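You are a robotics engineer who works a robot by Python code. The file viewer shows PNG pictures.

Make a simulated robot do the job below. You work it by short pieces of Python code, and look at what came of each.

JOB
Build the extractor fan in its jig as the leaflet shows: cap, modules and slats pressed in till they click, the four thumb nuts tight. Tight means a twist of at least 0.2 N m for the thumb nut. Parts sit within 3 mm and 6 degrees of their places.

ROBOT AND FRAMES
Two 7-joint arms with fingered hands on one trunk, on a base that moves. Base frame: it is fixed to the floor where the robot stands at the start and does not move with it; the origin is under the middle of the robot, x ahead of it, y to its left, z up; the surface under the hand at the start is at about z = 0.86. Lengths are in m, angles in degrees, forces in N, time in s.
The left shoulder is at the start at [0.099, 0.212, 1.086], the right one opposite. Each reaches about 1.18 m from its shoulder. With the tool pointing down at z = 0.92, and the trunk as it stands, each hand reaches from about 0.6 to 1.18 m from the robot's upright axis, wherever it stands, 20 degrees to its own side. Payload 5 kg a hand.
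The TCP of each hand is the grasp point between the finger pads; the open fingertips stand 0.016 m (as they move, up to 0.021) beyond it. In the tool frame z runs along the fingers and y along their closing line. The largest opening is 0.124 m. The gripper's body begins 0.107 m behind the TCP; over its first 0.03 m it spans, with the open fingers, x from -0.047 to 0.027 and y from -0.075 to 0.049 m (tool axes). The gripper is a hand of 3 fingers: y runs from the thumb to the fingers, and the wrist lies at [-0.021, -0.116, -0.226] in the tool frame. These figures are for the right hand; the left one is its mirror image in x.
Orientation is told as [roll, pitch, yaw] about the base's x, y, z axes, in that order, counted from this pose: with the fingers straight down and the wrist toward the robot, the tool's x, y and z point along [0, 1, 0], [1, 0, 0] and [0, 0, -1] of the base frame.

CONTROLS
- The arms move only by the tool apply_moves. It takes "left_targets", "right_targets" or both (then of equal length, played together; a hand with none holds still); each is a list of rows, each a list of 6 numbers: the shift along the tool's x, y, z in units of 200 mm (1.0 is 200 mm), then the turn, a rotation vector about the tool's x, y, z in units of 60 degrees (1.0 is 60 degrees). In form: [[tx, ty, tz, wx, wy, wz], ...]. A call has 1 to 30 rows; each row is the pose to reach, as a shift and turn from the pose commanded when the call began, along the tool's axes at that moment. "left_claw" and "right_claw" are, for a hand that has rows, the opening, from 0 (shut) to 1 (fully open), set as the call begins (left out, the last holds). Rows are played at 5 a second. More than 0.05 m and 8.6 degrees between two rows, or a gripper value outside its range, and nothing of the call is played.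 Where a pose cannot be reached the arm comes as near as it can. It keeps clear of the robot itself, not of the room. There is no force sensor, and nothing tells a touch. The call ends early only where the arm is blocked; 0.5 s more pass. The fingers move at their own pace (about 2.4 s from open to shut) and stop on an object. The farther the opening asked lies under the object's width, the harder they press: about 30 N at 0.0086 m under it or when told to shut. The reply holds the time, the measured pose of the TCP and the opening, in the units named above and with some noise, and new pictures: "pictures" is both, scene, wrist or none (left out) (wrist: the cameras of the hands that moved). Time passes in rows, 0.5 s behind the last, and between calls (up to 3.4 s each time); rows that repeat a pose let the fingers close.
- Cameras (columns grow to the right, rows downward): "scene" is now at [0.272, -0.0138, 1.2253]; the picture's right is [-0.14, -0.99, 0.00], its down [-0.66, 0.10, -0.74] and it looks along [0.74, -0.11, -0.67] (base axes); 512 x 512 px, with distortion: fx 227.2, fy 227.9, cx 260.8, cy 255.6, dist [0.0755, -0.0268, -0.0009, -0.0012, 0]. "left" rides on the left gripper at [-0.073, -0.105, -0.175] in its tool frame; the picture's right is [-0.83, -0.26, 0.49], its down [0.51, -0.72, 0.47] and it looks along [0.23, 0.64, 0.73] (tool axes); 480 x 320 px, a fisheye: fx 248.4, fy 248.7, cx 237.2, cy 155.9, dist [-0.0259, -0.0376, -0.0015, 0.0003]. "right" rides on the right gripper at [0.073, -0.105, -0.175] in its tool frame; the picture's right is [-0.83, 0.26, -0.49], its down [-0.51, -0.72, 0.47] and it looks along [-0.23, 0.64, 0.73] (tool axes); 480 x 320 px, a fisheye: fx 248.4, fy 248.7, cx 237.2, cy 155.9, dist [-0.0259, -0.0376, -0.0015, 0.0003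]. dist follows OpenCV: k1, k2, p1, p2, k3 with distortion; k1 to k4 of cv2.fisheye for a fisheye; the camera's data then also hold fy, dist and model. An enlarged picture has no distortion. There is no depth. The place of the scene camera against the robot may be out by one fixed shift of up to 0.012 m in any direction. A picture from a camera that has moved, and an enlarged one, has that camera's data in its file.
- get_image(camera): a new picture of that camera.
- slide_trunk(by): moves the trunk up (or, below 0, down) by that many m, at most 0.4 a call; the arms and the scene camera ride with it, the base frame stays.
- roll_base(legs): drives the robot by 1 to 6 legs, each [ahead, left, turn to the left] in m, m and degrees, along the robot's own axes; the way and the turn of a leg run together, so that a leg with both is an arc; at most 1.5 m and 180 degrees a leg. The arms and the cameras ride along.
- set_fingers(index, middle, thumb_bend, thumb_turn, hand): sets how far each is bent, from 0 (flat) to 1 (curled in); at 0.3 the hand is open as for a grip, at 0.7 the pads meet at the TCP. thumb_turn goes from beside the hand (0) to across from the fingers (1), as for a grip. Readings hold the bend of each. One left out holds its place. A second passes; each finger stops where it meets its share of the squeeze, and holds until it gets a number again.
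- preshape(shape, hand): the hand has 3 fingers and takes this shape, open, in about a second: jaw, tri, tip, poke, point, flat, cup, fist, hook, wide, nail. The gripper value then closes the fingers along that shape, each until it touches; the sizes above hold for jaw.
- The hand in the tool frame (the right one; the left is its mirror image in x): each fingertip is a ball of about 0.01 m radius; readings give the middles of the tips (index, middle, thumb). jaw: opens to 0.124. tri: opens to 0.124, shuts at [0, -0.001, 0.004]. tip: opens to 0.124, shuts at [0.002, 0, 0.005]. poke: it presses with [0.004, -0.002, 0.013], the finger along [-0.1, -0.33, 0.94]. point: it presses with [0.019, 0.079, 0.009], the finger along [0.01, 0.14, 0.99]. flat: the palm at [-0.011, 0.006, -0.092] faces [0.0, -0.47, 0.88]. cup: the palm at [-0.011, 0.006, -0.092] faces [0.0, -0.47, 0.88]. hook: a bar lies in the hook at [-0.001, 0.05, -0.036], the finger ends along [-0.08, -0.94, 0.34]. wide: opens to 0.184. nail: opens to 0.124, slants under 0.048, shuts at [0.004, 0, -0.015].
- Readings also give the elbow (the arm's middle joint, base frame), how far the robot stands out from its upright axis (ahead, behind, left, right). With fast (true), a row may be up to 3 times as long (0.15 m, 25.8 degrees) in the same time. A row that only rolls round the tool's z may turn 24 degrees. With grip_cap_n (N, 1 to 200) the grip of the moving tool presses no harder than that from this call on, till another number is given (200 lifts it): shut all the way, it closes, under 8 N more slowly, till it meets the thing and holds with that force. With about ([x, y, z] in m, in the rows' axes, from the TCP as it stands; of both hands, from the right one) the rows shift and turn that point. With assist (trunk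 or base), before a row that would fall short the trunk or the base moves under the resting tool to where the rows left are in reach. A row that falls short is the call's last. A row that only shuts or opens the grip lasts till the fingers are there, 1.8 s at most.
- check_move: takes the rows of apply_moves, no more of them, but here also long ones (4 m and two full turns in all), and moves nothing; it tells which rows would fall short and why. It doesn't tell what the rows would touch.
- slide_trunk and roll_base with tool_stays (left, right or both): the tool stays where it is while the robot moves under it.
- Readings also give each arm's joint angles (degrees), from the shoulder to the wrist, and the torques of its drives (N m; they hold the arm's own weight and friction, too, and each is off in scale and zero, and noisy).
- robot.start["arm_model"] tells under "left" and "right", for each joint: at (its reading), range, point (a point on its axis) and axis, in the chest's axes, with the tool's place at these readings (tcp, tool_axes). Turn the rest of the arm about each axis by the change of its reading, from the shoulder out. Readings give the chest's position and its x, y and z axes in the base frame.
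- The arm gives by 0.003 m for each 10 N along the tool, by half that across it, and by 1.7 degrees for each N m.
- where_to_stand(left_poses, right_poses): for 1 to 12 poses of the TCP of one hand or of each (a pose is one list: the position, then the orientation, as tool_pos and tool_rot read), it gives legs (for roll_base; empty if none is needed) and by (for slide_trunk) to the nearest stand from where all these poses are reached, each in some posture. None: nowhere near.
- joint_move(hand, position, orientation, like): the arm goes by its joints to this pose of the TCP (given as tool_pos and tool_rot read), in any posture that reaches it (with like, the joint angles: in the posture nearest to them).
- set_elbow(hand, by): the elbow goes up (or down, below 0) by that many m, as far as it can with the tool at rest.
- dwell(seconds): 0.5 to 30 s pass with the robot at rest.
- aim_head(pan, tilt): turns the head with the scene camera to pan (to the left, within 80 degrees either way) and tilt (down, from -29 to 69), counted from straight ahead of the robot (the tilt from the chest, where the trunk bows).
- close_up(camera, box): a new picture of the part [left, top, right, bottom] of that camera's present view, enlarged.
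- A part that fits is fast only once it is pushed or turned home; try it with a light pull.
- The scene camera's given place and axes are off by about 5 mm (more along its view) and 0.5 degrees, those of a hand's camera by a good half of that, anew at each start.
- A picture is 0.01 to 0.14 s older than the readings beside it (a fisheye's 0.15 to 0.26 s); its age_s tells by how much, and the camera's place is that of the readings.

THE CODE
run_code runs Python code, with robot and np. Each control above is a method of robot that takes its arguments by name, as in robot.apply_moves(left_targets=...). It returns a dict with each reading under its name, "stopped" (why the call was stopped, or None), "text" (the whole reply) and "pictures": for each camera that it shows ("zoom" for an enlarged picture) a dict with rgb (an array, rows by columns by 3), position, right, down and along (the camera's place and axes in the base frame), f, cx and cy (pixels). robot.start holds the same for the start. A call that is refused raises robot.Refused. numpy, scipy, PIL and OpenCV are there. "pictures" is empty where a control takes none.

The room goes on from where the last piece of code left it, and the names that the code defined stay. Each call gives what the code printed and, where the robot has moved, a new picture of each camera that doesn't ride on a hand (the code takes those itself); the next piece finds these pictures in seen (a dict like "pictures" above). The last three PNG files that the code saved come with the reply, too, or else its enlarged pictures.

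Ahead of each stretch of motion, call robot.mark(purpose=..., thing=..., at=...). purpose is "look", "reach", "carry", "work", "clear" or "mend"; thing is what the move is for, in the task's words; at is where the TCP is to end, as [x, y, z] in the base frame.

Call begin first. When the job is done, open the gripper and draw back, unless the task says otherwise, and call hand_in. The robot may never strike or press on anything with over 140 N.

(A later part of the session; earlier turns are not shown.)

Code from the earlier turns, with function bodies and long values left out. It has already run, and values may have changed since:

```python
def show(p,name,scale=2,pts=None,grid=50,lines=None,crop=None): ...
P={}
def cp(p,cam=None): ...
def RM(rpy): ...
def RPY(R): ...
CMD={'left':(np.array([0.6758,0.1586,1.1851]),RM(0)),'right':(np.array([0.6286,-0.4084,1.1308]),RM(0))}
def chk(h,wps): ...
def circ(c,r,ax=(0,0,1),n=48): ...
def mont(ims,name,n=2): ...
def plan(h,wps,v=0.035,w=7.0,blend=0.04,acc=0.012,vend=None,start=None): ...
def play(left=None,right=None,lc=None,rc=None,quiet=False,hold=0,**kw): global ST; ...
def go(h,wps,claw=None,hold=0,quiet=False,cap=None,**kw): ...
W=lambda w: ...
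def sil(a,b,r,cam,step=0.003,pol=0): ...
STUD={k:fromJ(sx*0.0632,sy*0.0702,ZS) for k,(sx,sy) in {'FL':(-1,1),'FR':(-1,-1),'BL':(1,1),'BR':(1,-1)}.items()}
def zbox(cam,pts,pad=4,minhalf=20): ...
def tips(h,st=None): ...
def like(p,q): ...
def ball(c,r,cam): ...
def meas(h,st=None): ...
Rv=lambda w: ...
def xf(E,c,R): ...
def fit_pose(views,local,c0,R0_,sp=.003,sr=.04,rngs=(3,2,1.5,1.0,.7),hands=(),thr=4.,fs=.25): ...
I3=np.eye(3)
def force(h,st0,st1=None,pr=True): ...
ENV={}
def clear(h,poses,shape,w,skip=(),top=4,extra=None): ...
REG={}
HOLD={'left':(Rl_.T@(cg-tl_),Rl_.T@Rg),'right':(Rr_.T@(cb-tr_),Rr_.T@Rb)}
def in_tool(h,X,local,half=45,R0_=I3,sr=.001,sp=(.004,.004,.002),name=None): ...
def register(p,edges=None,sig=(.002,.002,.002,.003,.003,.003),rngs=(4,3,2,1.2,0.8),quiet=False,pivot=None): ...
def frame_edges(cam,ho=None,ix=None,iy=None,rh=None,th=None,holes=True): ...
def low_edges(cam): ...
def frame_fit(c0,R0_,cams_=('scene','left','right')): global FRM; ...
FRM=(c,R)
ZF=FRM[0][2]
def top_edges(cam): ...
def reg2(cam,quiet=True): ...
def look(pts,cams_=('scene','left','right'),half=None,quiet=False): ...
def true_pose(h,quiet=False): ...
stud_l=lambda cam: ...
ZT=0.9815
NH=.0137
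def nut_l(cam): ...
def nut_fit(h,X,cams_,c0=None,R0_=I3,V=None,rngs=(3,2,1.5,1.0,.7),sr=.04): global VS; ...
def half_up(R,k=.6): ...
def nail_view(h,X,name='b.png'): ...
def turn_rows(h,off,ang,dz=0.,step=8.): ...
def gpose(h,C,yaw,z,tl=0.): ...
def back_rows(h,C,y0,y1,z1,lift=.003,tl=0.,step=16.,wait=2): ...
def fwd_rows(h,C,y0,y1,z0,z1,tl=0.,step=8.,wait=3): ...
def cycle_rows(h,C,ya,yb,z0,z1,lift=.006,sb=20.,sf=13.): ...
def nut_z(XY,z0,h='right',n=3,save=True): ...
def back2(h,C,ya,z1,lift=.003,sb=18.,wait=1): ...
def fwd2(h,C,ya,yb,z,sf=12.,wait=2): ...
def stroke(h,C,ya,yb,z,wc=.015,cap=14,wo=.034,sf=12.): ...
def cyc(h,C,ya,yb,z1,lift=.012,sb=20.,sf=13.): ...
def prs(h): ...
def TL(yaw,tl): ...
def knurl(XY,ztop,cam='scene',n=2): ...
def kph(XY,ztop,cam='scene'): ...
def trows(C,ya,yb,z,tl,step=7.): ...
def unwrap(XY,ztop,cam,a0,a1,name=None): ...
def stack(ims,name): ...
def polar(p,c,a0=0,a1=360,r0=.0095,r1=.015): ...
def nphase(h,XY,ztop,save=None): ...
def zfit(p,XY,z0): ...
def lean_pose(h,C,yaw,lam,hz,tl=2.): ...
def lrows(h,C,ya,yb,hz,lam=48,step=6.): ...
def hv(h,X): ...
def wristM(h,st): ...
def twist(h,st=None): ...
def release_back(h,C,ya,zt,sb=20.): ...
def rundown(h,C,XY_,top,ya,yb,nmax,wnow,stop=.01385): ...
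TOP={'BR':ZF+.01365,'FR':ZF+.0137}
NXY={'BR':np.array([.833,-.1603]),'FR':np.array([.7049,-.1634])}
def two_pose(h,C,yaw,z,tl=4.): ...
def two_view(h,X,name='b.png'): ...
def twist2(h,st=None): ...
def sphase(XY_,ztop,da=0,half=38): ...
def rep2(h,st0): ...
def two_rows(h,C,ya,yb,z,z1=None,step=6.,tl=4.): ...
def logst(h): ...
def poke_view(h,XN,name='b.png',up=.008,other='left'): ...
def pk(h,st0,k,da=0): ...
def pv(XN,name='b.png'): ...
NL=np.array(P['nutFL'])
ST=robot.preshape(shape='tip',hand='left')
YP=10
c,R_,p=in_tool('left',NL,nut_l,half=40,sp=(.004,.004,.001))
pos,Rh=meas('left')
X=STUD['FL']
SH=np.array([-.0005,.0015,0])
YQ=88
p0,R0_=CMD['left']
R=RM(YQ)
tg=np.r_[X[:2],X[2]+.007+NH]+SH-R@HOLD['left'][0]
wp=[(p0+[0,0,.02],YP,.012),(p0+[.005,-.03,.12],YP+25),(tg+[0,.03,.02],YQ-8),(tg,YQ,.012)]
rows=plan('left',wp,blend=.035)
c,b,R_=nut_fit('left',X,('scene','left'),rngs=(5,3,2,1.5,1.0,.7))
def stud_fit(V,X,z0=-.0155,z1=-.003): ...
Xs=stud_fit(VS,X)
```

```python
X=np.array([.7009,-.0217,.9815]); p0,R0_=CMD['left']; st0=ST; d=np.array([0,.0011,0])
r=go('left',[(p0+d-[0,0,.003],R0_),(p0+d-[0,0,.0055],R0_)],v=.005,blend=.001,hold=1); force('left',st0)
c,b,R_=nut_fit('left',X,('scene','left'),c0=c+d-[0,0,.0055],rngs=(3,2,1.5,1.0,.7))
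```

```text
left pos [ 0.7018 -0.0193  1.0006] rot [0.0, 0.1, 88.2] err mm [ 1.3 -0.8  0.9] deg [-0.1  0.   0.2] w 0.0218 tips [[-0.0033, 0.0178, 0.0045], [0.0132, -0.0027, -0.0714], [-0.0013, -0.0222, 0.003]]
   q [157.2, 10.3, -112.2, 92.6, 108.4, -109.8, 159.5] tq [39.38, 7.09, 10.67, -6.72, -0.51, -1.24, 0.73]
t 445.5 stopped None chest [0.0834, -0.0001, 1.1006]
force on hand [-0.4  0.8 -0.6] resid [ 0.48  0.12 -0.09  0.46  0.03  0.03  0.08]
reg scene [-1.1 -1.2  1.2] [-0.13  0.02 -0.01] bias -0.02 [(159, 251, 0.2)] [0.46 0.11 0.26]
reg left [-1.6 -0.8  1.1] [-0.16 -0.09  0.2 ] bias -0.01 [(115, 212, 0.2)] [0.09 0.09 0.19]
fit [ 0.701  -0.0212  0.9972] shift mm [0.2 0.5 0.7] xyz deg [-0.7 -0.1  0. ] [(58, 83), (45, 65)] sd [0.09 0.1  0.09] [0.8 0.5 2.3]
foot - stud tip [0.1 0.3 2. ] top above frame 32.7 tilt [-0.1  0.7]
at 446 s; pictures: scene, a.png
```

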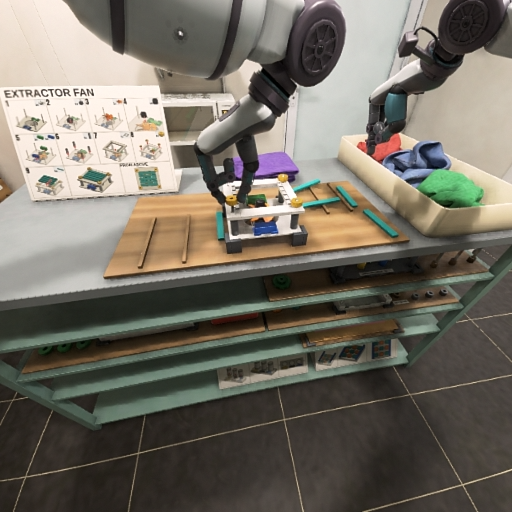

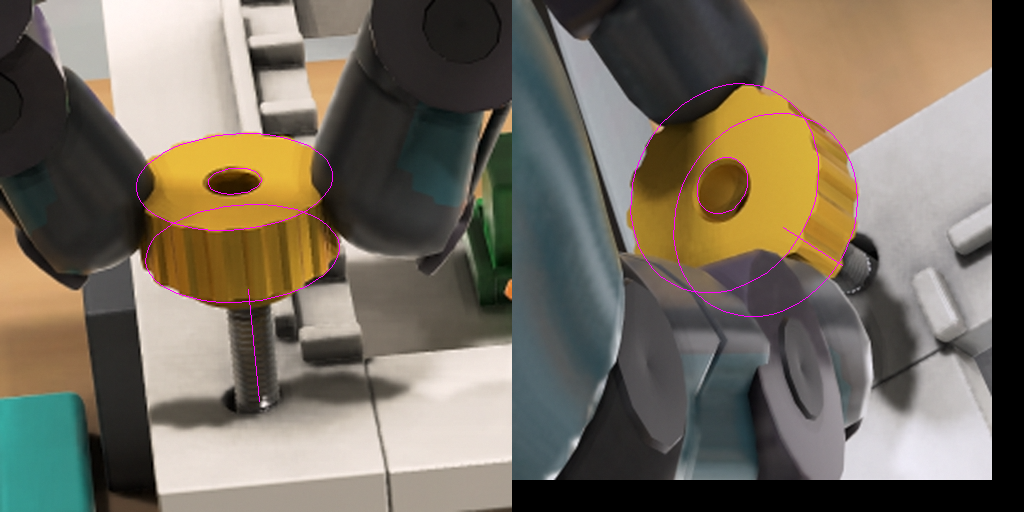

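```python
p0,R0_=CMD['left']
r=go('left',[(p0+[0,-.0003,-.0153],R0_)],v=.005,quiet=True); prs('left'); force('left',st0)
c,b,R_=nut_fit('left',X,('scene','left'),c0=np.r_[X[:2],ZF+.018],rngs=(3,2,1.5,1.0,.7),sr=.01)
```

```text
t 446.7 err [ 0.6 -1.4  1.6] [0.0, 0.1, 88.2] w 0.022 tips [[-2.6, 19.6, 5.0], [-1.3, -22.2, 3.0]]
force on hand [ 1.9  2.3 -0.9] resid [ 0.79 -0.19 -0.32  0.21 -0.01  0.02 -0.03]
reg scene [-0.6 -1.3  1. ] [-0.05  0.    0.07] bias 0.03 [(144, 251, 0.13)] [0.44 0.12 0.25]
reg left [-2.7 -1.5 -0.2] [-0.15  0.01  0.2 ] bias 0.05 [(121, 212, 0.15)] [0.08 0.08 0.17]
fit [ 0.7009 -0.0219  0.9827] shift mm [ 0.  -0.2  0.2] xyz deg [ 0.1 -0.3 -0. ] [(70, 84), (48, 66)] sd [0.09 0.1  0.09] [0.5 0.4 0.6]
foot - stud tip [  0.1  -0.2 -12.5] top above frame 18.2 tilt [-0.3 -0.1]
at 447 s; pictures: scene, a.png
```

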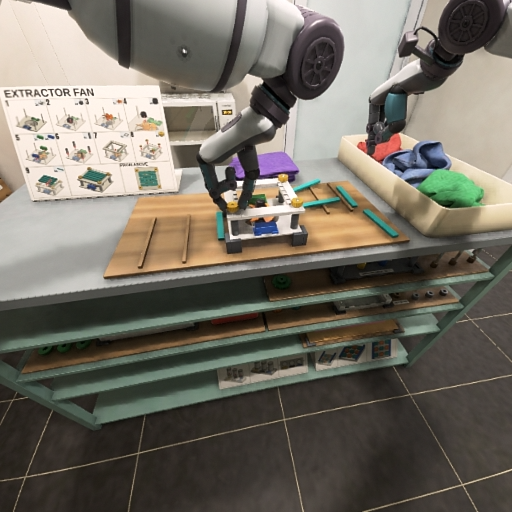

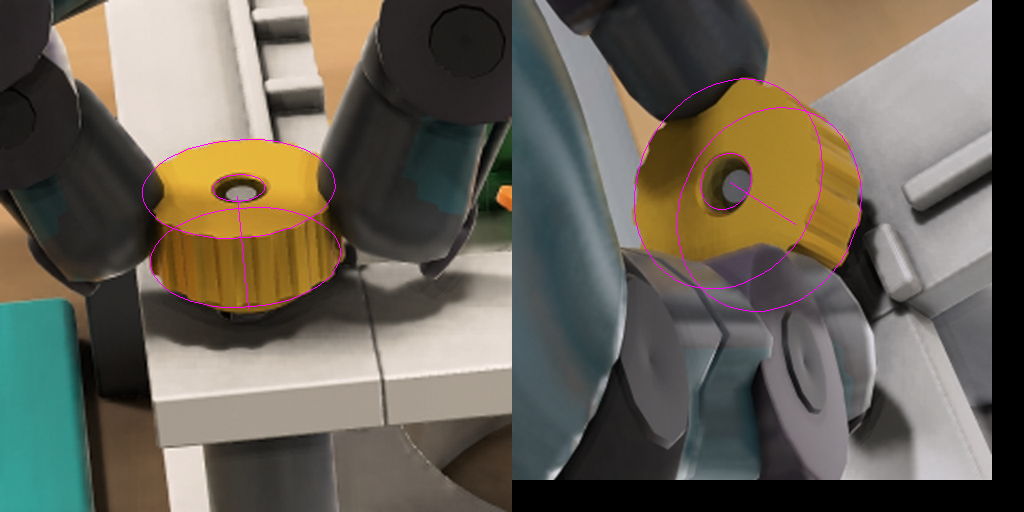

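```python
robot.mark(purpose='work',thing='thumb nut (front left): turn down',at=[.701,-.02,.988])
p0,R0_=CMD['left']; CFL=(p0+R0_@np.array([-.001,-.0003,0]))[:2]; print(CFL)
r=play(left=turn_rows('left',(-.001,-.0003),-76,dz=-.0012),quiet=True); prs('left')
NXY['FL']=np.array([.7009,-.0218])
r=play(left=release_back('left',CFL,95,ZF+.0178+.019),lc=W(.030),quiet=True); prs('left')
top=nut_z(NXY['FL'],ZF+.0177,h='left',n=1)
def cyc(h,C,ya,yb,z1,lift=.012,sb=22.,sf=16.):
    p0,R0_=CMD[h]; y0=RPY(R0_)[2]
    while y0>ya+1: y0-=360
    zt=z1+lift; P_=lambda z:np.array([C[0],C[1],z]); out=[]
    if ya-y0>30:
        out.append(((p0+P_(zt))/2+[0,0,(zt-p0[2])*.1],RM(y0))); out.append((P_(zt),RM(y0+6)))
        n=int(np.ceil((ya-y0-14)/sb+.3)); s=np.r_[0,np.cumsum(np.r_[.75,np.ones(n-2),.75])]; s/=s[-1]
        out+=[(P_(zt),RM(y0+6+(ya-y0-14)*u)) for u in s[1:]]
    out+=[(P_(z1+lift*.55),RM(ya-1)),(P_(z1+lift*.15),RM(ya)),(P_(z1),RM(ya-4))]
    n=int(np.ceil((ya-4-yb)/sf))+1; s=np.r_[0,np.cumsum(np.r_[.6,np.ones(n-2),.5])]; s/=s[-1]
    out+=[(P_(z1),RM(ya-4+(yb-ya+4)*u)) for u in s[1:]]
    return out
rows=[CMD['left']]*2+cyc('left',CFL,95,-115,top+.0059); print(len(rows))
r=play(left=rows,lc=W(.0172),quiet=True); prs('left')
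top=nut_z(NXY['FL'],top-.0005,h='left',n=1); a=nail_view('left',X); print(len(cyc('left',CFL,95,-115,top)))
```

```text
[ 0.7015 -0.0191]
t 449.2 err [ 2.1 -2.1  1.8] [0.3, -0.1, 12.0] w 0.0224 tips [[-2.6, 19.6, 5.0], [-0.1, -20.9, 3.7]]
t 452.5 err [ 0.9 -2.4  1.2] [0.2, 0.0, 95.2] w 0.0311 tips [[-1.8, 24.7, 4.7], [-0.1, -24.5, 3.0]]
nut top above frame mm [17.82] y -0.0221
19
t 457.4 err [ 1.1 -1.5  3.9] [0.3, -0.1, -114.6] w 0.0151 tips [[-1.5, 16.0, 5.0], [-0.5, -19.7, 3.6]]
nut top above frame mm [17.66] y -0.0213
29
at 457 s; pictures: scene, a.png, b.png
```

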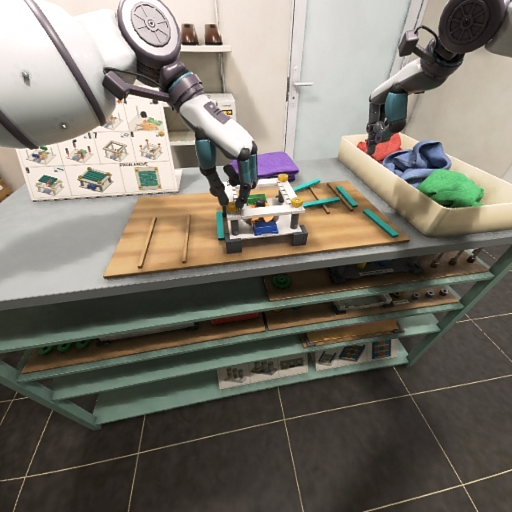

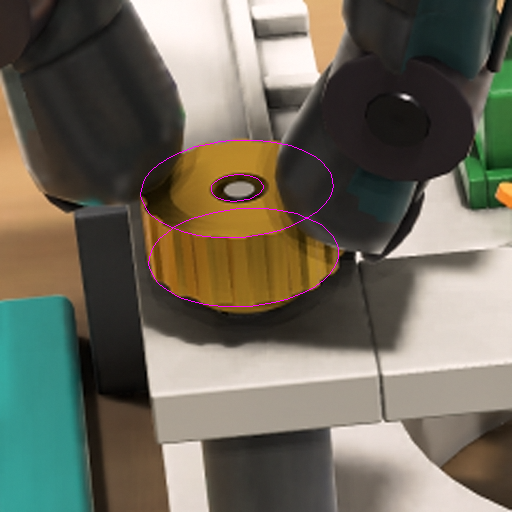

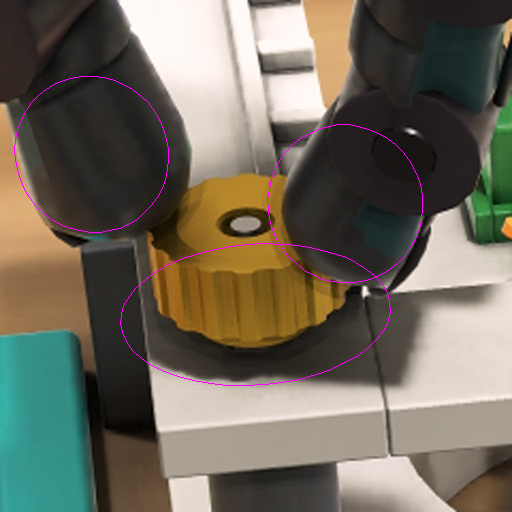

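```python
def fr_edges(cam):
    c,R=FRM; return xf(frame_edges(R.T@(np.array(cam)-c),holes=False),c,R)
FPTS=np.array([FRM[0]+FRM[1]@np.array([sx*.087,sy*.087,dz]) for sx in(1,-1) for sy in(1,-1) for dz in(-.01,.005)])
def reg2(cam,quiet=True):
    j=zbox(cam,FPTS); q=register(j,fr_edges,quiet=quiet,sig=(.002,.002,.002,.002,.002,.006),pivot=FRM[0]); REG[cam]=q; return q
for c_ in ('scene','left','right'):
    for i in range(2): reg2(c_,False)
for k in ('FL','FR','BR'):
    c0=np.r_[NXY[k],top if k=='FL' else ZF+.0137]
    V=look([c0+[.013,.013,.004],c0-[.013,.013,.014]],('scene','right') if k!='FL' else ('scene','left'),half=10)
    c,R=fit_pose(V,nut_l,c0,I3,sp=.001,sr=.001,hands=['left','right'],rngs=(2.5,1.5,1,.7)); print(k,((FRM[1].T@(c-FRM[0]))*1000).round(2)); 
    if k=='FL': cFL=c; VV=V
mont([show(p,None,1,lines=[circ(cFL,.0126),circ(cFL,.0034)],grid=0) for p in VV],'a.png',n=2)
```

```text
reg scene [-0.8 -1.4  1.1] [-0.06  0.01  0.1 ] bias 0.15 [(95, 140, 0.05)] [0.8  0.18 0.43]
reg scene [-0.8 -1.4  1.1] [-0.06  0.01  0.1 ] bias 0.15 [(95, 140, 0.05)] [0.8  0.18 0.43]
reg left [ 0.5 -2.2 -2.8] [-0.09  0.02  0.57] bias 0.01 [(79, 140, 0.07)] [0.2  0.21 0.32]
reg left [ 0.5 -2.2 -2.8] [-0.09  0.02  0.57] bias 0.01 [(79, 140, 0.07)] [0.2  0.21 0.32]
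reg right [-0.8 -1.3 -0.6] [ 0.14 -0.03  0.  ] bias -0.00 [(67, 140, 0.1)] [0.19 0.29 0.43]
reg right [-0.8 -1.3 -0.6] [ 0.14 -0.03  0.01] bias 0.04 [(67, 140, 0.11)] [0.2  0.3  0.44]
reg scene [-0.8 -1.4  1.1] [-0.06  0.01  0.1 ] bias 0.15 [(95, 140, 0.05)] [0.8  0.18 0.43]
reg left [ 0.5 -2.2 -2.8] [-0.09  0.02  0.57] bias 0.01 [(79, 140, 0.07)] [0.2  0.21 0.32]
fit [ 0.7012 -0.0219  0.9819] shift mm [ 0.3 -0.1 -0.3] xyz deg [-0. -0. -0.] [(53, 65), (35, 56)] sd [0.13 0.1  0.12] [0.1 0.1 0.1]
FL [-64.19  70.33  17.43]
reg scene [-0.8 -1.4  1.1] [-0.06  0.01  0.1 ] bias 0.15 [(95, 140, 0.05)] [0.8  0.18 0.43]
reg right [-0.9 -1.4 -0.5] [ 0.14 -0.03  0.03] bias -0.02 [(68, 140, 0.11)] [0.19 0.3  0.43]
fit [ 0.7047 -0.1643  0.9787] shift mm [-0.2 -0.9  0.5] xyz deg [-0. -0.  0.] [(77, 99), (33, 99)] sd [0.11 0.09 0.09] [0.1 0.1 0.1]
FR [-64.38 -72.11  14.1 ]
reg scene [-0.8 -1.4  1.1] [-0.06  0.01  0.12] bias 0.15 [(96, 140, 0.05)] [0.8  0.18 0.43]
reg right [-0.8 -1.4 -0.5] [ 0.14 -0.03  0.02] bias -0.01 [(68, 140, 0.1)] [0.19 0.29 0.43]
fit [ 0.832  -0.1608  0.9789] shift mm [-1.  -0.5  0.6] xyz deg [ 0. -0.  0.] [(74, 99), (78, 99)] sd [0.11 0.08 0.09] [0.1 0.1 0.1]
BR [ 62.98 -71.97  14.24]
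at 457 s; pictures: a.png
```

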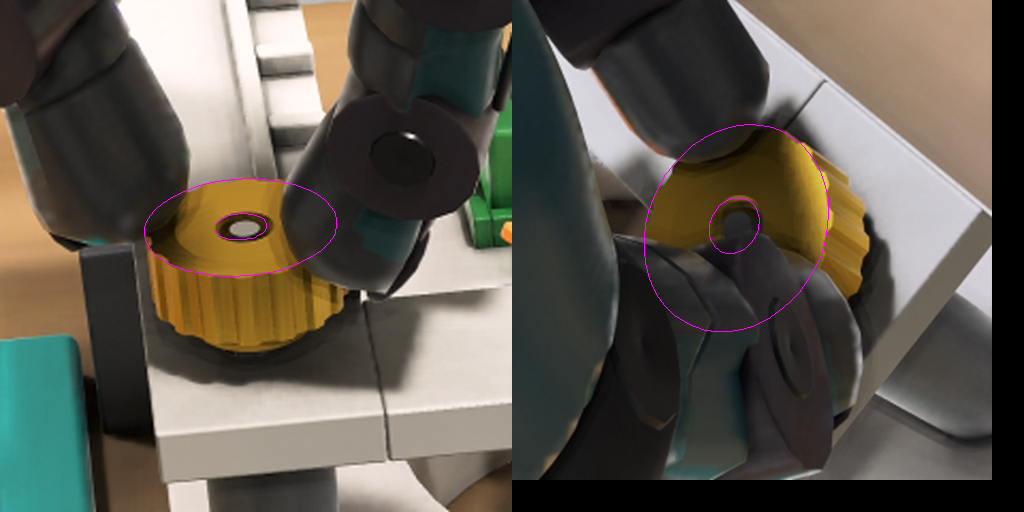

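```python
NXY.update(FL=np.array([.7012,-.0219]),FR=np.array([.7047,-.1643]),BR=np.array([.832,-.1608]),BL=(FRM[0]+FRM[1]@np.array([.0632,.0704,0]))[:2])
print([round((nut_z(NXY[k],ZF+.014,h='left',n=1,save=False)-ZF)*1000,2) for k in ('FR','BR')])
top=nut_z(NXY['FL'],ZF+.0174,h='left',n=1)
def rundown(h,C,XY_,top,ya,yb,nmax,wnow,stop=.0140):
    k='lc' if h=='left' else 'rc'
    for i in range(nmax):
        w=.0172 if top-ZF>.0162 else .014
        z=top+(.0055 if w>.016 else .0067)
        a={h:cyc(h,C,ya,yb,z),k:W(w) if w!=wnow else None}; wnow=w
        r=play(quiet=True,**a); prs(h)
        t0=top; top=nut_z(XY_,top-.0005,h=h,n=1)
        if t0-top<.00025 or r['stopped'] or 'short' in r['text'] or top-ZF<stop: break
    return top,wnow
CFL=CFL+[0,-.0005]
top,wn=rundown('left',CFL,NXY['FL'],top,95,-115,3,.0172); a=nail_view('left',X)
```

```text
nut top above frame mm [14.16] y -0.1643
nut top above frame mm [14.36] y -0.1607
[np.float64(14.16), np.float64(14.36)]
nut top above frame mm [17.34] y -0.0219
t 463.8 err [-1.4 -2.4  3.2] [0.0, -0.3, -114.8] w 0.0193 tips [[-2.9, 18.3, 5.2], [0.1, -19.6, 3.3]]
nut top above frame mm [16.89] y -0.022
t 470.1 err [ 0.9 -1.3  1.3] [0.1, -0.6, -114.9] w 0.0187 tips [[-2.3, 17.6, 5.3], [0.3, -20.9, 4.6]]
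nut top above frame mm [16.42] y -0.0218
t 476.6 err [ 1.1 -3.3  3.1] [0.7, -0.2, -115.0] w 0.0179 tips [[-2.0, 17.6, 5.5], [-0.4, -19.9, 4.2]]
nut top above frame mm [15.83] y -0.0219
at 477 s; pictures: scene, a.png, b.png
```

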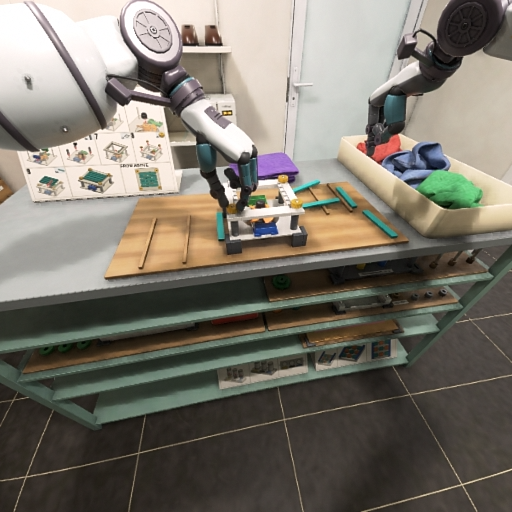

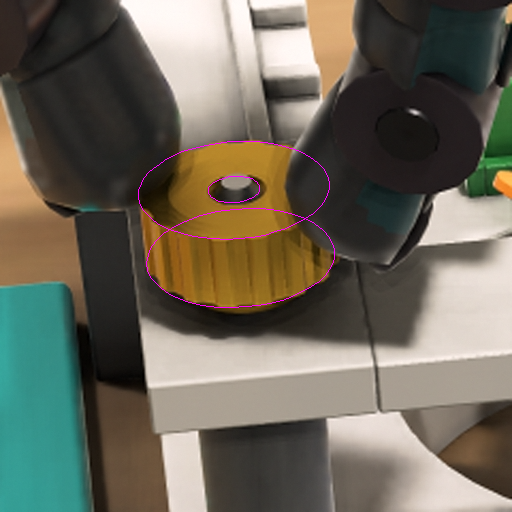

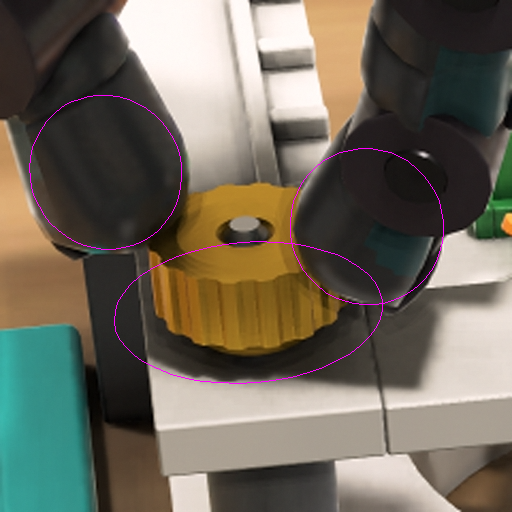

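```python
top,wn=rundown('left',CFL,NXY['FL'],top,95,-115,5,wn,stop=.0137); a=nail_view('left',X); sphase(NXY['FL'],top,-10)
```

```text
t 483.1 err [-0.1 -4.2  4.7] [0.0, -0.2, -114.5] w 0.0147 tips [[-2.4, 13.6, 3.9], [0.1, -14.7, 3.5]]
nut top above frame mm [15.31] y -0.022
t 489.6 err [-0.3 -2.5  4. ] [0.3, -0.1, -114.6] w 0.0147 tips [[-2.7, 13.5, 5.0], [-1.3, -17.9, 3.6]]
nut top above frame mm [14.94] y -0.0219
t 496.0 err [ 1.  -1.8  3.3] [0.3, -0.1, -114.6] w 0.0167 tips [[-2.4, 15.3, 6.0], [-0.3, -17.6, 3.3]]
nut top above frame mm [14.47] y -0.0219
t 502.5 err [ 0.7 -1.9  4.3] [0.2, -0.1, -114.7] w 0.0126 tips [[-2.2, 14.2, 5.6], [0.3, -15.8, 3.5]]
nut top above frame mm [14.08] y -0.0219
t 509.0 err [ 1.4 -3.   4.1] [0.3, -0.4, -114.8] w 0.013 tips [[-2.7, 13.2, 4.0], [-0.4, -16.7, 3.2]]
nut top above frame mm [13.91] y -0.0219
  scene ridge phase 10.0 [[10.13, 0.41], [9.76, 0.34]] top 13.90
at 509 s; pictures: scene, a.png, b.png
```

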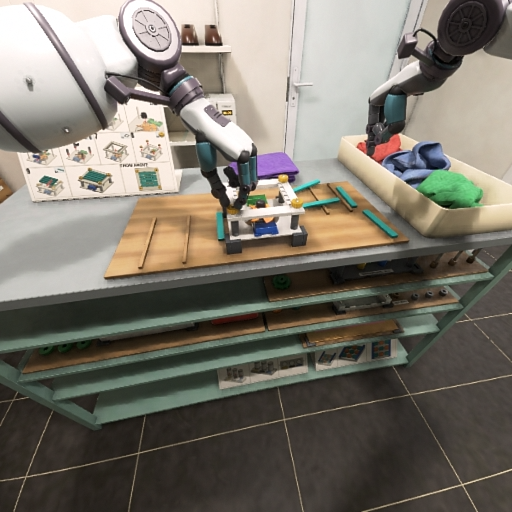

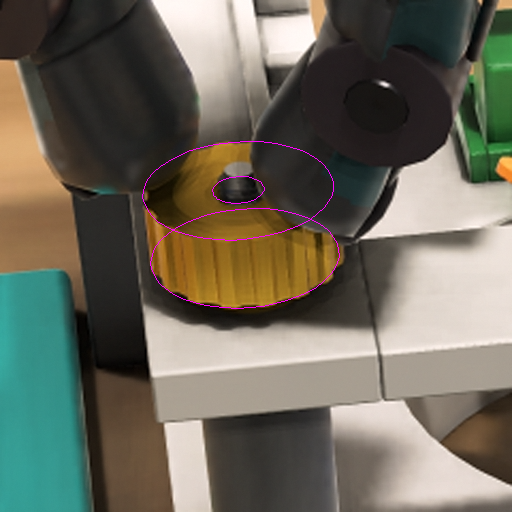

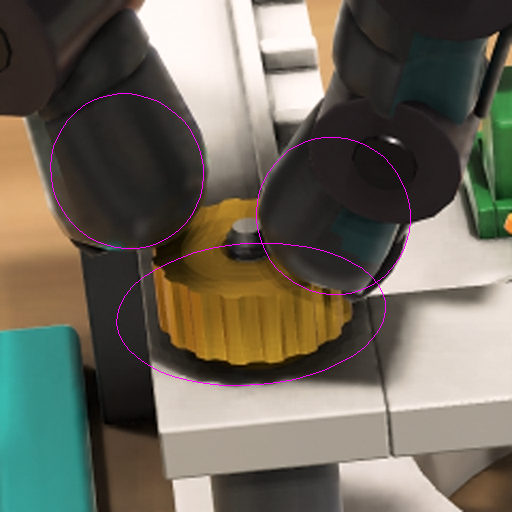

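```python
p0,R0_=CMD['left']
r=play(left=[(p0,RM(-119)),(p0,RM(-125)),(p0,RM(-128))],quiet=True); prs('left'); sphase(NXY['FL'],top,-10); print('twist',twist('left'))
N2=np.array(P['nutB2']); print(N2)
for yaw in (-90,-75,-105):
    for lam in (0,-8,-14):
        R=RM(yaw)@Rv(np.radians([0,lam,0])); p=np.r_[N2[:2],.8862]-R@np.array([-.0012,-.0005,.003])
        print(yaw,lam,clear('left',[(p,R),(p+[0,0,.03],R),(p+[0,0,.06],R),(p+[0,0,.09],R)],'tip',.039,skip=('nutB2','board'),top=3))
```

```text
t 510.1 err [ 0.3 -0.4  2.4] [0.4, -0.1, -127.5] w 0.0138 tips [[-1.9, 20.1, 5.5], [0.3, -18.2, 4.4]]
  scene ridge phase 10.6 [[11.0, 0.34], [10.29, 0.36]] top 14.05
twist -0.5379406781393897
[ 0.8813 -0.0381  0.8867]
-90 0 blky11 7.7 (row 0, [-0.    -0.041 -0.024]); blkx11 7.7 (row 0, [-0.    -0.041 -0.024]); frameB 7.7 (row 0, [-0.009  0.043 -0.071])
-90 -8 blkx11 9.8 (row 0, [-0.    -0.03   0.004]); blky11 10.3 (row 0, [-0.    -0.034 -0.005]); plate 17.4 (row 0, [-0.004  0.037 -0.014])
-90 -14 blkx11 9.7 (row 0, [-0.    -0.03   0.004]); blky11 10.5 (row 0, [-0.    -0.03   0.004]); frameB 19.1 (row 2, [-0.003  0.035 -0.008])
-75 0 blky11 -2.3 (row 0, [-0.    -0.041 -0.024]); blkx11 -2.3 (row 0, [-0.    -0.041 -0.024]); frameB 4.2 (row 0, [-0.    -0.046 -0.078])
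-75 -8 blky11 1.0 (row 0, [-0.    -0.041 -0.024]); blkx11 1.0 (row 0, [-0.    -0.041 -0.024]); plate 12.5 (row 0, [-0.    -0.037 -0.015])
-75 -14 blkx11 2.0 (row 0, [-0.    -0.03   0.004]); blky11 2.6 (row 0, [-0.    -0.034 -0.005]); frameB 14.2 (row 2, [-0.    -0.034 -0.005])
-105 0 frameB -3.1 (row 0, [-0.009  0.043 -0.071]); plate 4.2 (row 0, [-0.005  0.041 -0.022]); green 6.7 (row 0, [-0.006  0.048 -0.038])
-105 -8 frameB 5.2 (row 1, [-0.006  0.048 -0.038]); plate 7.5 (row 0, [-0.005  0.041 -0.022]); green 12.3 (row 0, [-0.006  0.048 -0.038])
-105 -14 frameB 9.3 (row 1, [-0.006  0.048 -0.038]); plate 9.3 (row 0, [-0.004  0.037 -0.014]); green 16.4 (row 0, [-0.006  0.048 -0.038])
at 510 s; pictures: scene, 2184_zoom.png, 2186_zoom.png
```

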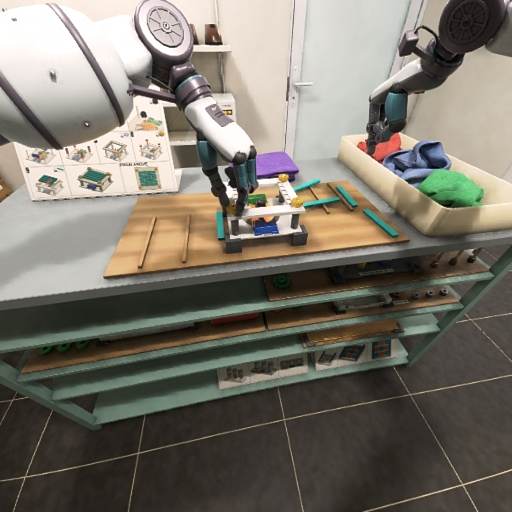

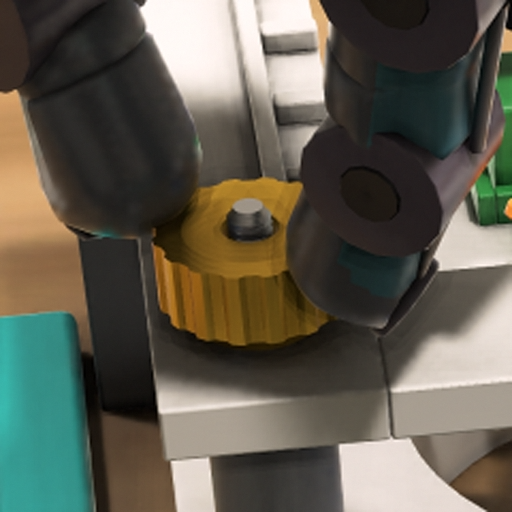

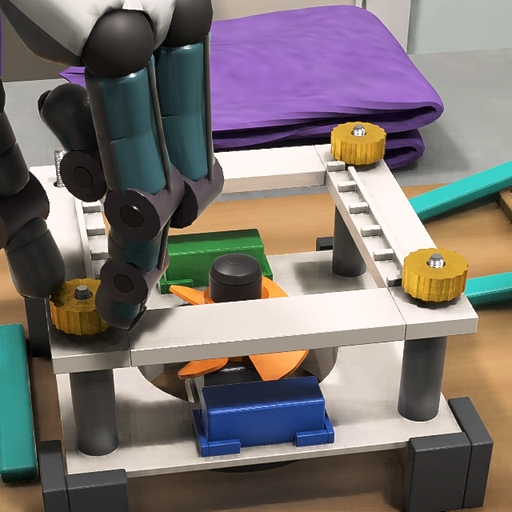

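```python
TOP.update(FL=ZF+.0139,FR=ZF+.0141,BR=ZF+.0142,BL=ZF+.0141)
ENV['nutFL']=('c',np.r_[NXY['FL'],ZF+.014],.0127,.0137)
YP=-90; R=RM(YP); tg=np.r_[N2[:2],.906]-R@np.array([-.0012,0,0]); p0,R0_=CMD['left']
wp=[(p0+[0,0,.03],-124),(np.r_[tg[0]+.006,tg[1],1.025],YP),(tg+[.004,0,.035],YP,.018),(tg,YP,.01)]
rows=plan('left',wp,blend=.025); print(len(rows),clear('left',rows[2:],'tip',.038,skip=('nutB2','board')))
X=np.r_[NXY['BL'],ZT]
print(chk('left',[(w[0],w[1]) for w in wp]+[(tg-[0,0,.017],YP),(tg+[0,0,.12],YP),(X+[0,0,.025],-12)]+[(X+[0,0,.005],y) for y in (-50,-90,-115,-130,-60,0,60,95,105)]).split('\n')[0])
robot.mark(purpose='reach',thing='thumb nut',at=[*tg[:2],.889])
r=play(left=rows,lc=W(.038),hold=1)
c,R_,p=in_tool('left',N2,nut_l,half=40)
q=reg2('right'); ps=like(zbox('right',[N2+[0,0,.02]],minhalf=25),q)
mont([show(p,None,1,lines=[circ(c,.0126),circ(c,.0034)]+[ball(t,r_,p['position']) for t,r_ in zip(tips('left')[[0,2]],(.0087,.01))],grid=0),show(ps,None,1,lines=[circ(N2,.0126)]+[ball(t,r_,ps['position']) for t,r_ in zip(tips('left')[[0,2]],(.0087,.01))],grid=0)],'a.png',n=2)
```

```text
16 blkx11 9.2 (row 13, [-0.    -0.033 -0.005]); blky11 9.3 (row 13, [-0.    -0.033 -0.005]); frameB 9.8 (row 13, [-0.007  0.045 -0.055]); plate 17.4 (row 13, [-0.003  0.034 -0.008])
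left hand would fall short: row 14, 15, 16 (row 14: joint 3, 6, 7 at its end (1 is at the shoulder); short by 0.002 m and 97.0 degrees; another posture of the arm reaches the last pose; with assist the robot looks for a place from which the rows are in reach)
left pos [ 0.8834 -0.0402  0.9084] rot [0.1, -0.3, -89.7] err mm [ 0.9 -2.1  2.4] deg [-0.3 -0.1  0.3] w 0.0389 tips [[-0.0004, 0.0292, 0.0052], [0.0129, -0.0057, -0.0568], [0.0005, -0.0295, 0.0031]]
   q [127.3, 21.0, -86.5, 64.0, 117.5, -69.1, -51.2] tq [48.27, 2.18, 13.23, 1.2, 1.33, 0.35, 0.65]
t 513.8 stopped None chest [0.0813, 0.0004, 1.1012]
fit [ 0.8805 -0.0363  0.8871] shift mm [-0.8  1.9  0.4] xyz deg [-0. -0.  0.] [(48, 79)] sd [0.42 0.6  1.16] [0.1 0.1 0.1]
  in tool [-2.9 -4.1 21.3]
at 514 s; pictures: scene, a.png
```

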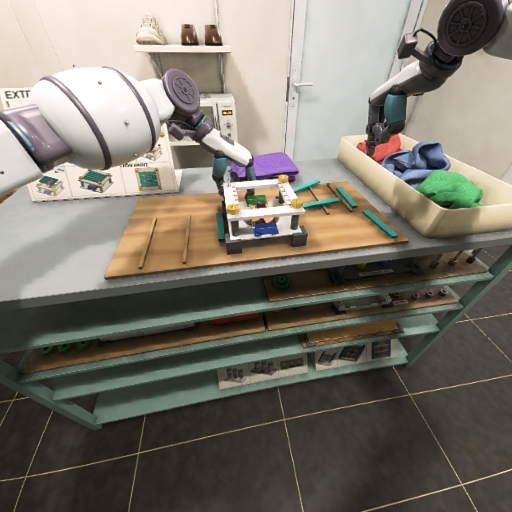

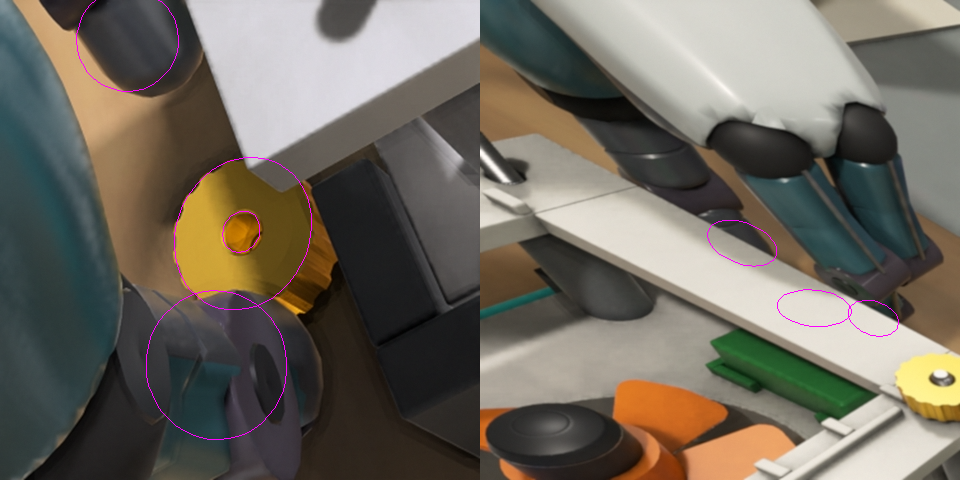

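```python
MNT={'left':(np.array([-.073,-.105,-.175]),np.array([[-.83,-.26,.49],[.51,-.72,.47],[.23,.64,.73]]).T),'right':(np.array([.073,-.105,-.175]),np.array([[-.83,.26,-.49],[-.51,-.72,.47],[-.23,.64,.73]]).T)}
raw=zbox('left',[N2],minhalf=40); pos,Rh=meas('left')
Rc=np.array([raw['right'],raw['down'],raw['along']]).T
print('cam in tool by ST',(Rh.T@(np.array(raw['position'])-pos)*1000).round(1))
g=robot.get_image(camera='left')['pictures']['left']; print((Rh.T@(np.array(g['position'])-pos)*1000).round(1),(Rh.T@np.array([g['right'],g['down'],g['along']]).T).T.round(3))
print(robot.start.keys())
s0=robot.start['pictures']['left']; p0_,R0s=meas('left',robot.start); print((R0s.T@(np.array(s0['position'])-p0_)*1000).round(1))
```

```text
cam in tool by ST [ -74.3 -106.2 -173.7]
[ -74.3 -106.2 -173.7] [[-0.83  -0.264  0.492]
 [ 0.509 -0.721  0.471]
 [ 0.23   0.641  0.732]]
dict_keys(['stopped', 'text', 'clock', 'left_tool_pos', 'left_tool_rot', 'left_width', 'left_shape', 'left_bend', 'left_fingertips', 'left_joint angles', 'left_joint torques', 'left_elbow', 'right_tool_pos', 'right_tool_rot', 'right_width', 'right_shape', 'right_bend', 'right_fingertips', 'right_joint angles', 'right_joint torques', 'right_elbow', 'trunk travel left (down, up)', 'robot x, y, heading', 'stands out', 'chest position', 'chest axes', 'head pan, tilt', 'pictures', 'arm_model'])
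[ -73.1 -106.3 -176. ]
at 514 s; pictures: 2198_zoom.png
```

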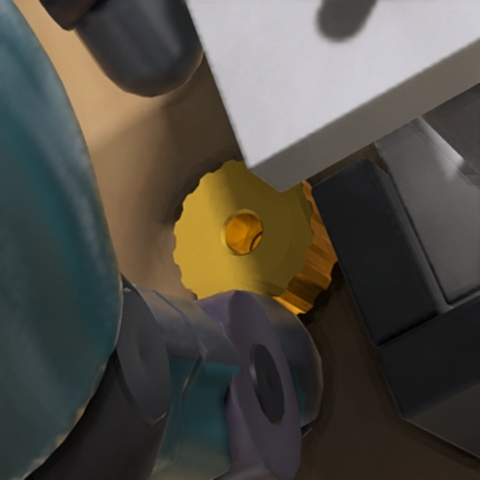

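```python
def cam_tool(h,raw):
    _,Rh=meas(h); return np.array(raw['position'])-Rh@MNT[h][0],Rh
def in_tool(h,X,local,half=45,R0_=I3,sr=.001,sp=(.004,.004,.002),name=None):
    raw=zbox(h,[X],minhalf=half); p=cp(raw); c,R=fit_pose([p],local,X,R0_,sp=np.array(sp),sr=sr,hands=[h],rngs=(5,3,2,1.2,.7)); pos,Rh=cam_tool(h,raw)
    global IT; IT=Rh.T@(c-pos); print('  in tool',(IT*1000).round(1)); return c,R,p
p0,R0_=CMD['left']; tg=p0+R0_@np.array([-.0003,-.0015,.0166]); st0=ST
r=go('left',[(tg,YP)],v=.008,hold=1); force('left',st0)
c,R_,p=in_tool('left',c,nut_l,half=40,sp=(.004,.004,.001))
show(p,'a.png',1,lines=[circ(c,.0126),circ(c,.0034)],grid=0)
```

```text
left pos [ 0.8828 -0.0377  0.8908] rot [0.0, -0.3, -89.7] err mm [ 0.6 -1.1  1.4] deg [-0.3 -0.   0.3] w 0.0389 tips [[-0.0004, 0.0292, 0.0052], [0.0129, -0.0057, -0.0568], [0.0005, -0.0295, 0.0031]]
   q [125.9, 21.3, -86.4, 64.4, 116.8, -68.4, -51.7] tq [47.68, 2.4, 13.34, 1.3, 1.13, 0.33, 0.65]
t 514.9 stopped None chest [0.0813, 0.0004, 1.1012]
force on hand [-0.3 -0.3  0.4] resid [-0.32 -0.07  0.35  0.3  -0.07 -0.01  0.02]
fit [ 0.8806 -0.0377  0.8884] shift mm [ 0.1 -1.5  1.3] xyz deg [-0. -0. -0.] [(63, 99)] sd [0.32 0.43 0.76] [0.1 0.1 0.1]
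  in tool [-1.2  0.4  4. ]
at 515 s; pictures: scene, a.png
```

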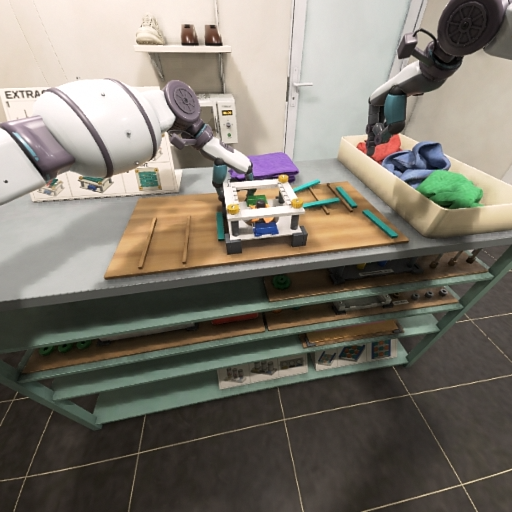

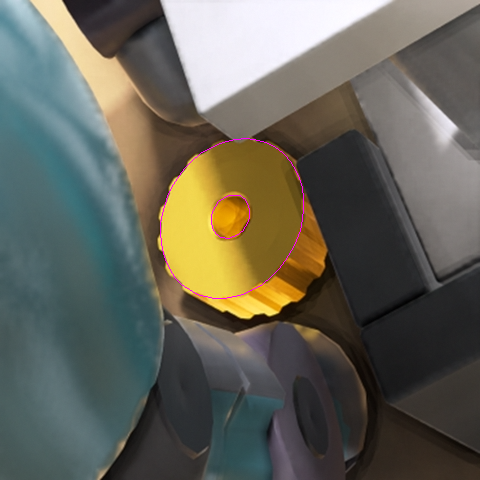

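```python
p0,R0_=CMD['left']; tg=p0+R0_@np.array([0,.0005,.0008])
r=play(left=[(tg,R0_)]*5,lc=W(.014),grip_cap_n=11,quiet=True); prs('left')
c,R_,p=in_tool('left',c,nut_l,half=40,sp=(.004,.004,.001)); HOLD['left']=(IT.copy(),I3)
show(p,'b.png',1,lines=[circ(c,.0126),circ(c,.0034)],grid=0)
print(chk('left',[(tg+[0,0,.13],-90),(X+[0,0,.025],-12)]+[(X+[0,0,.005],y) for y in (-12,-50,-90,-60,-20,20,40,60,70,80,90,100,110)]).split('\n')[0])
print(chk('left',[(tg+[0,0,.13],-90),(X+[0,0,.025],-12)]+[(X+[0,0,.005],y) for y in (-12,-50,-90,-110,-130,-150,-170,-190)]).split('\n')[0])
```

```text
t 516.8 err [-0.9 -0.8  0.4] [0.1, -0.3, -89.7] w 0.024 tips [[-1.7, 19.3, 3.9], [0.1, -20.6, 2.8]]
fit [ 0.8794 -0.0367  0.8887] shift mm [-1.2  1.   0.3] xyz deg [-0. -0.  0.] [(38, 71)] sd [0.35 0.53 0.86] [0.1 0.1 0.1]
  in tool [-2.3 -1.2  1.7]
left hand would fall short: row 14, 15 (row 14: joint 3, 6, 7 at its end (1 is at the shoulder); short by 0.002 m and 57.0 degrees; another posture of the arm reaches the last pose; with assist the robot looks for a place from which the rows are in reach)
every row is in reach
at 517 s; pictures: scene, b.png
```

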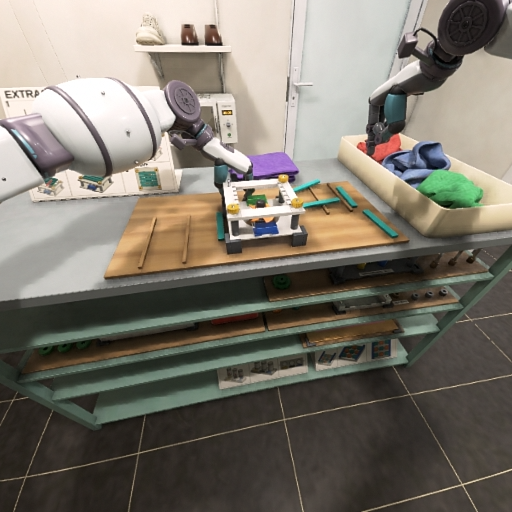

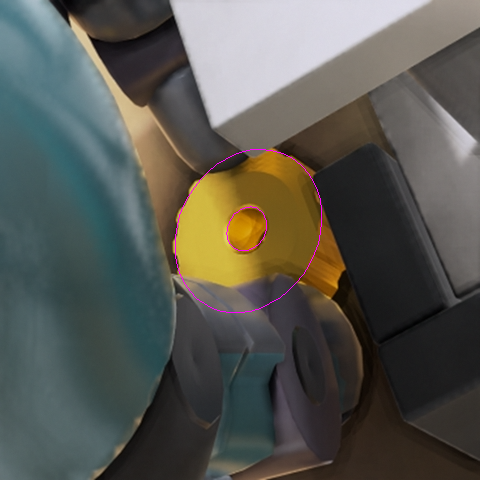

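```python
ENV.pop('nutB2',None); YQ=-45; HOLD['left']=(np.array([-.0018,-.0008,.0025]),I3); SH=np.array([.0003,.0016,0])
p0,R0_=CMD['left']; R=RM(YQ); tg=np.r_[X[:2],X[2]+.007+NH]+SH-R@HOLD['left'][0]
wp=[(p0+[.003,0,.02],YP,.012),(p0+[.006,0,.135],YP),(tg+[.008,-.003,.018],YQ-6),(tg,YQ,.012)]
rows=plan('left',wp,blend=.02); print(len(rows),clear('left',rows,'tip',.022,skip=('board',),extra=np.array([[-.001,0,.010,.014]])))
robot.mark(purpose='carry',thing='thumb nut',at=[*tg[:2],.985])
r=play(left=rows,hold=2)
c,b,R_=nut_fit('left',X,('scene','left'),rngs=(5,3,2,1.5,1.0,.7))
```

```text
15 studBL -0.8 (row 14, [-0.001  0.     0.01 ]); blkx11 7.6 (row 0, [-0.001  0.     0.01 ]); frameB 9.6 (row 0, [-0.009  0.041 -0.071]); blky11 10.2 (row 0, [-0.    -0.03  -0.015])
left pos [ 0.8316 -0.0177  1.0052] rot [-0.1, -0.1, -44.4] err mm [ 0.9 -1.5  0.5] deg [-0.1 -0.   0.6] w 0.0222 tips [[-0.0025, 0.0197, 0.0052], [0.0119, -0.0027, -0.0707], [-0.0008, -0.0199, 0.0035]]
   q [144.8, 31.9, -100.0, 91.5, 96.0, -54.0, 16.8] tq [42.39, 0.0, 15.61, -4.11, 0.13, 0.92, 0.61]
t 520.4 stopped None chest [0.0811, 0.0008, 1.1022]
reg scene [-1.6 -0.3  1.6] [-0.06  0.03  0.3 ] bias 0.17 [(129, 140, 0.06)] [0.68 0.11 0.37]
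reg left [ 0.1 -0.3 -0. ] [-0.09  0.1   0.14] bias -0.10 [(110, 140, 0.08)] [0.07 0.11 0.18]
fit [ 0.8287 -0.0174  1.0026] shift mm [-1.   1.  -0.1] xyz deg [0.4 1.  0. ] [(55, 64), (52, 66)] sd [0.18 0.1  0.15] [0.9 0.6 2.3]
foot - stud tip [-0.   1.1  7.4] top above frame 38.0 tilt [ 1.  -0.4]
at 520 s; pictures: scene, a.png
```

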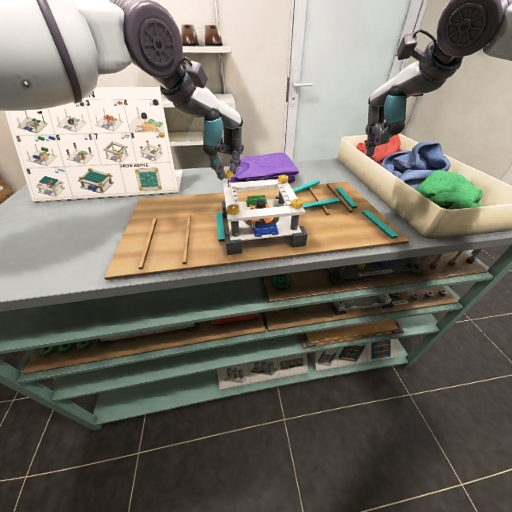

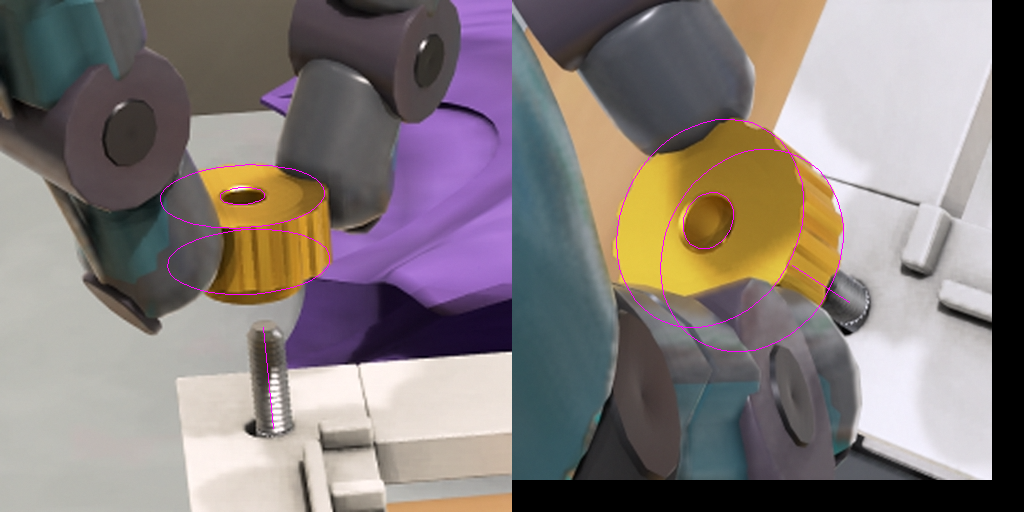

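```python
p0,R0_=CMD['left']; st0=ST; d=np.array([-.0002,-.0015,0])
r=go('left',[(p0+d-[0,0,.0035],R0_),(p0+d-[0,0,.0062],R0_)],v=.005,blend=.001,hold=1); force('left',st0)
c,b,R_=nut_fit('left',X,('scene','left'),c0=c+[0,-.001,-.0062],rngs=(3,2,1.5,1.0,.7))
```

```text
left pos [ 0.8303 -0.02    0.9989] rot [0.0, 0.0, -44.7] err mm [-0.2 -2.3  0.4] deg [0.  0.  0.3] w 0.0222 tips [[-0.0025, 0.0197, 0.0052], [0.0119, -0.0027, -0.0707], [-0.0008, -0.0199, 0.0035]]
   q [145.0, 31.8, -100.9, 91.7, 96.1, -53.1, 17.0] tq [41.39, 0.91, 15.26, -4.19, -0.03, 0.99, 0.61]
t 521.1 stopped None chest [0.0812, 0.0006, 1.102]
force on hand [-1.   0.   0.7] resid [-0.55  0.77  0.08  0.26  0.02  0.05  0.03]
reg scene [-1.4 -0.3  1.6] [-0.06  0.03  0.3 ] bias 0.17 [(129, 140, 0.07)] [0.68 0.12 0.37]
reg left [ 0.2 -0.8  1.3] [ 0.09 -0.01  0.41] bias -0.05 [(106, 140, 0.13)] [0.08 0.11 0.19]
fit [ 0.8302 -0.0202  0.9963] shift mm [ 1.5 -1.8 -0.1] xyz deg [0.2 1.  0. ] [(47, 66), (43, 68)] sd [0.19 0.11 0.15] [1.  0.6 2.3]
foot - stud tip [ 1.5 -1.7  1.1] top above frame 31.8 tilt [ 1.  -0.2]
at 521 s; pictures: scene, a.png
```

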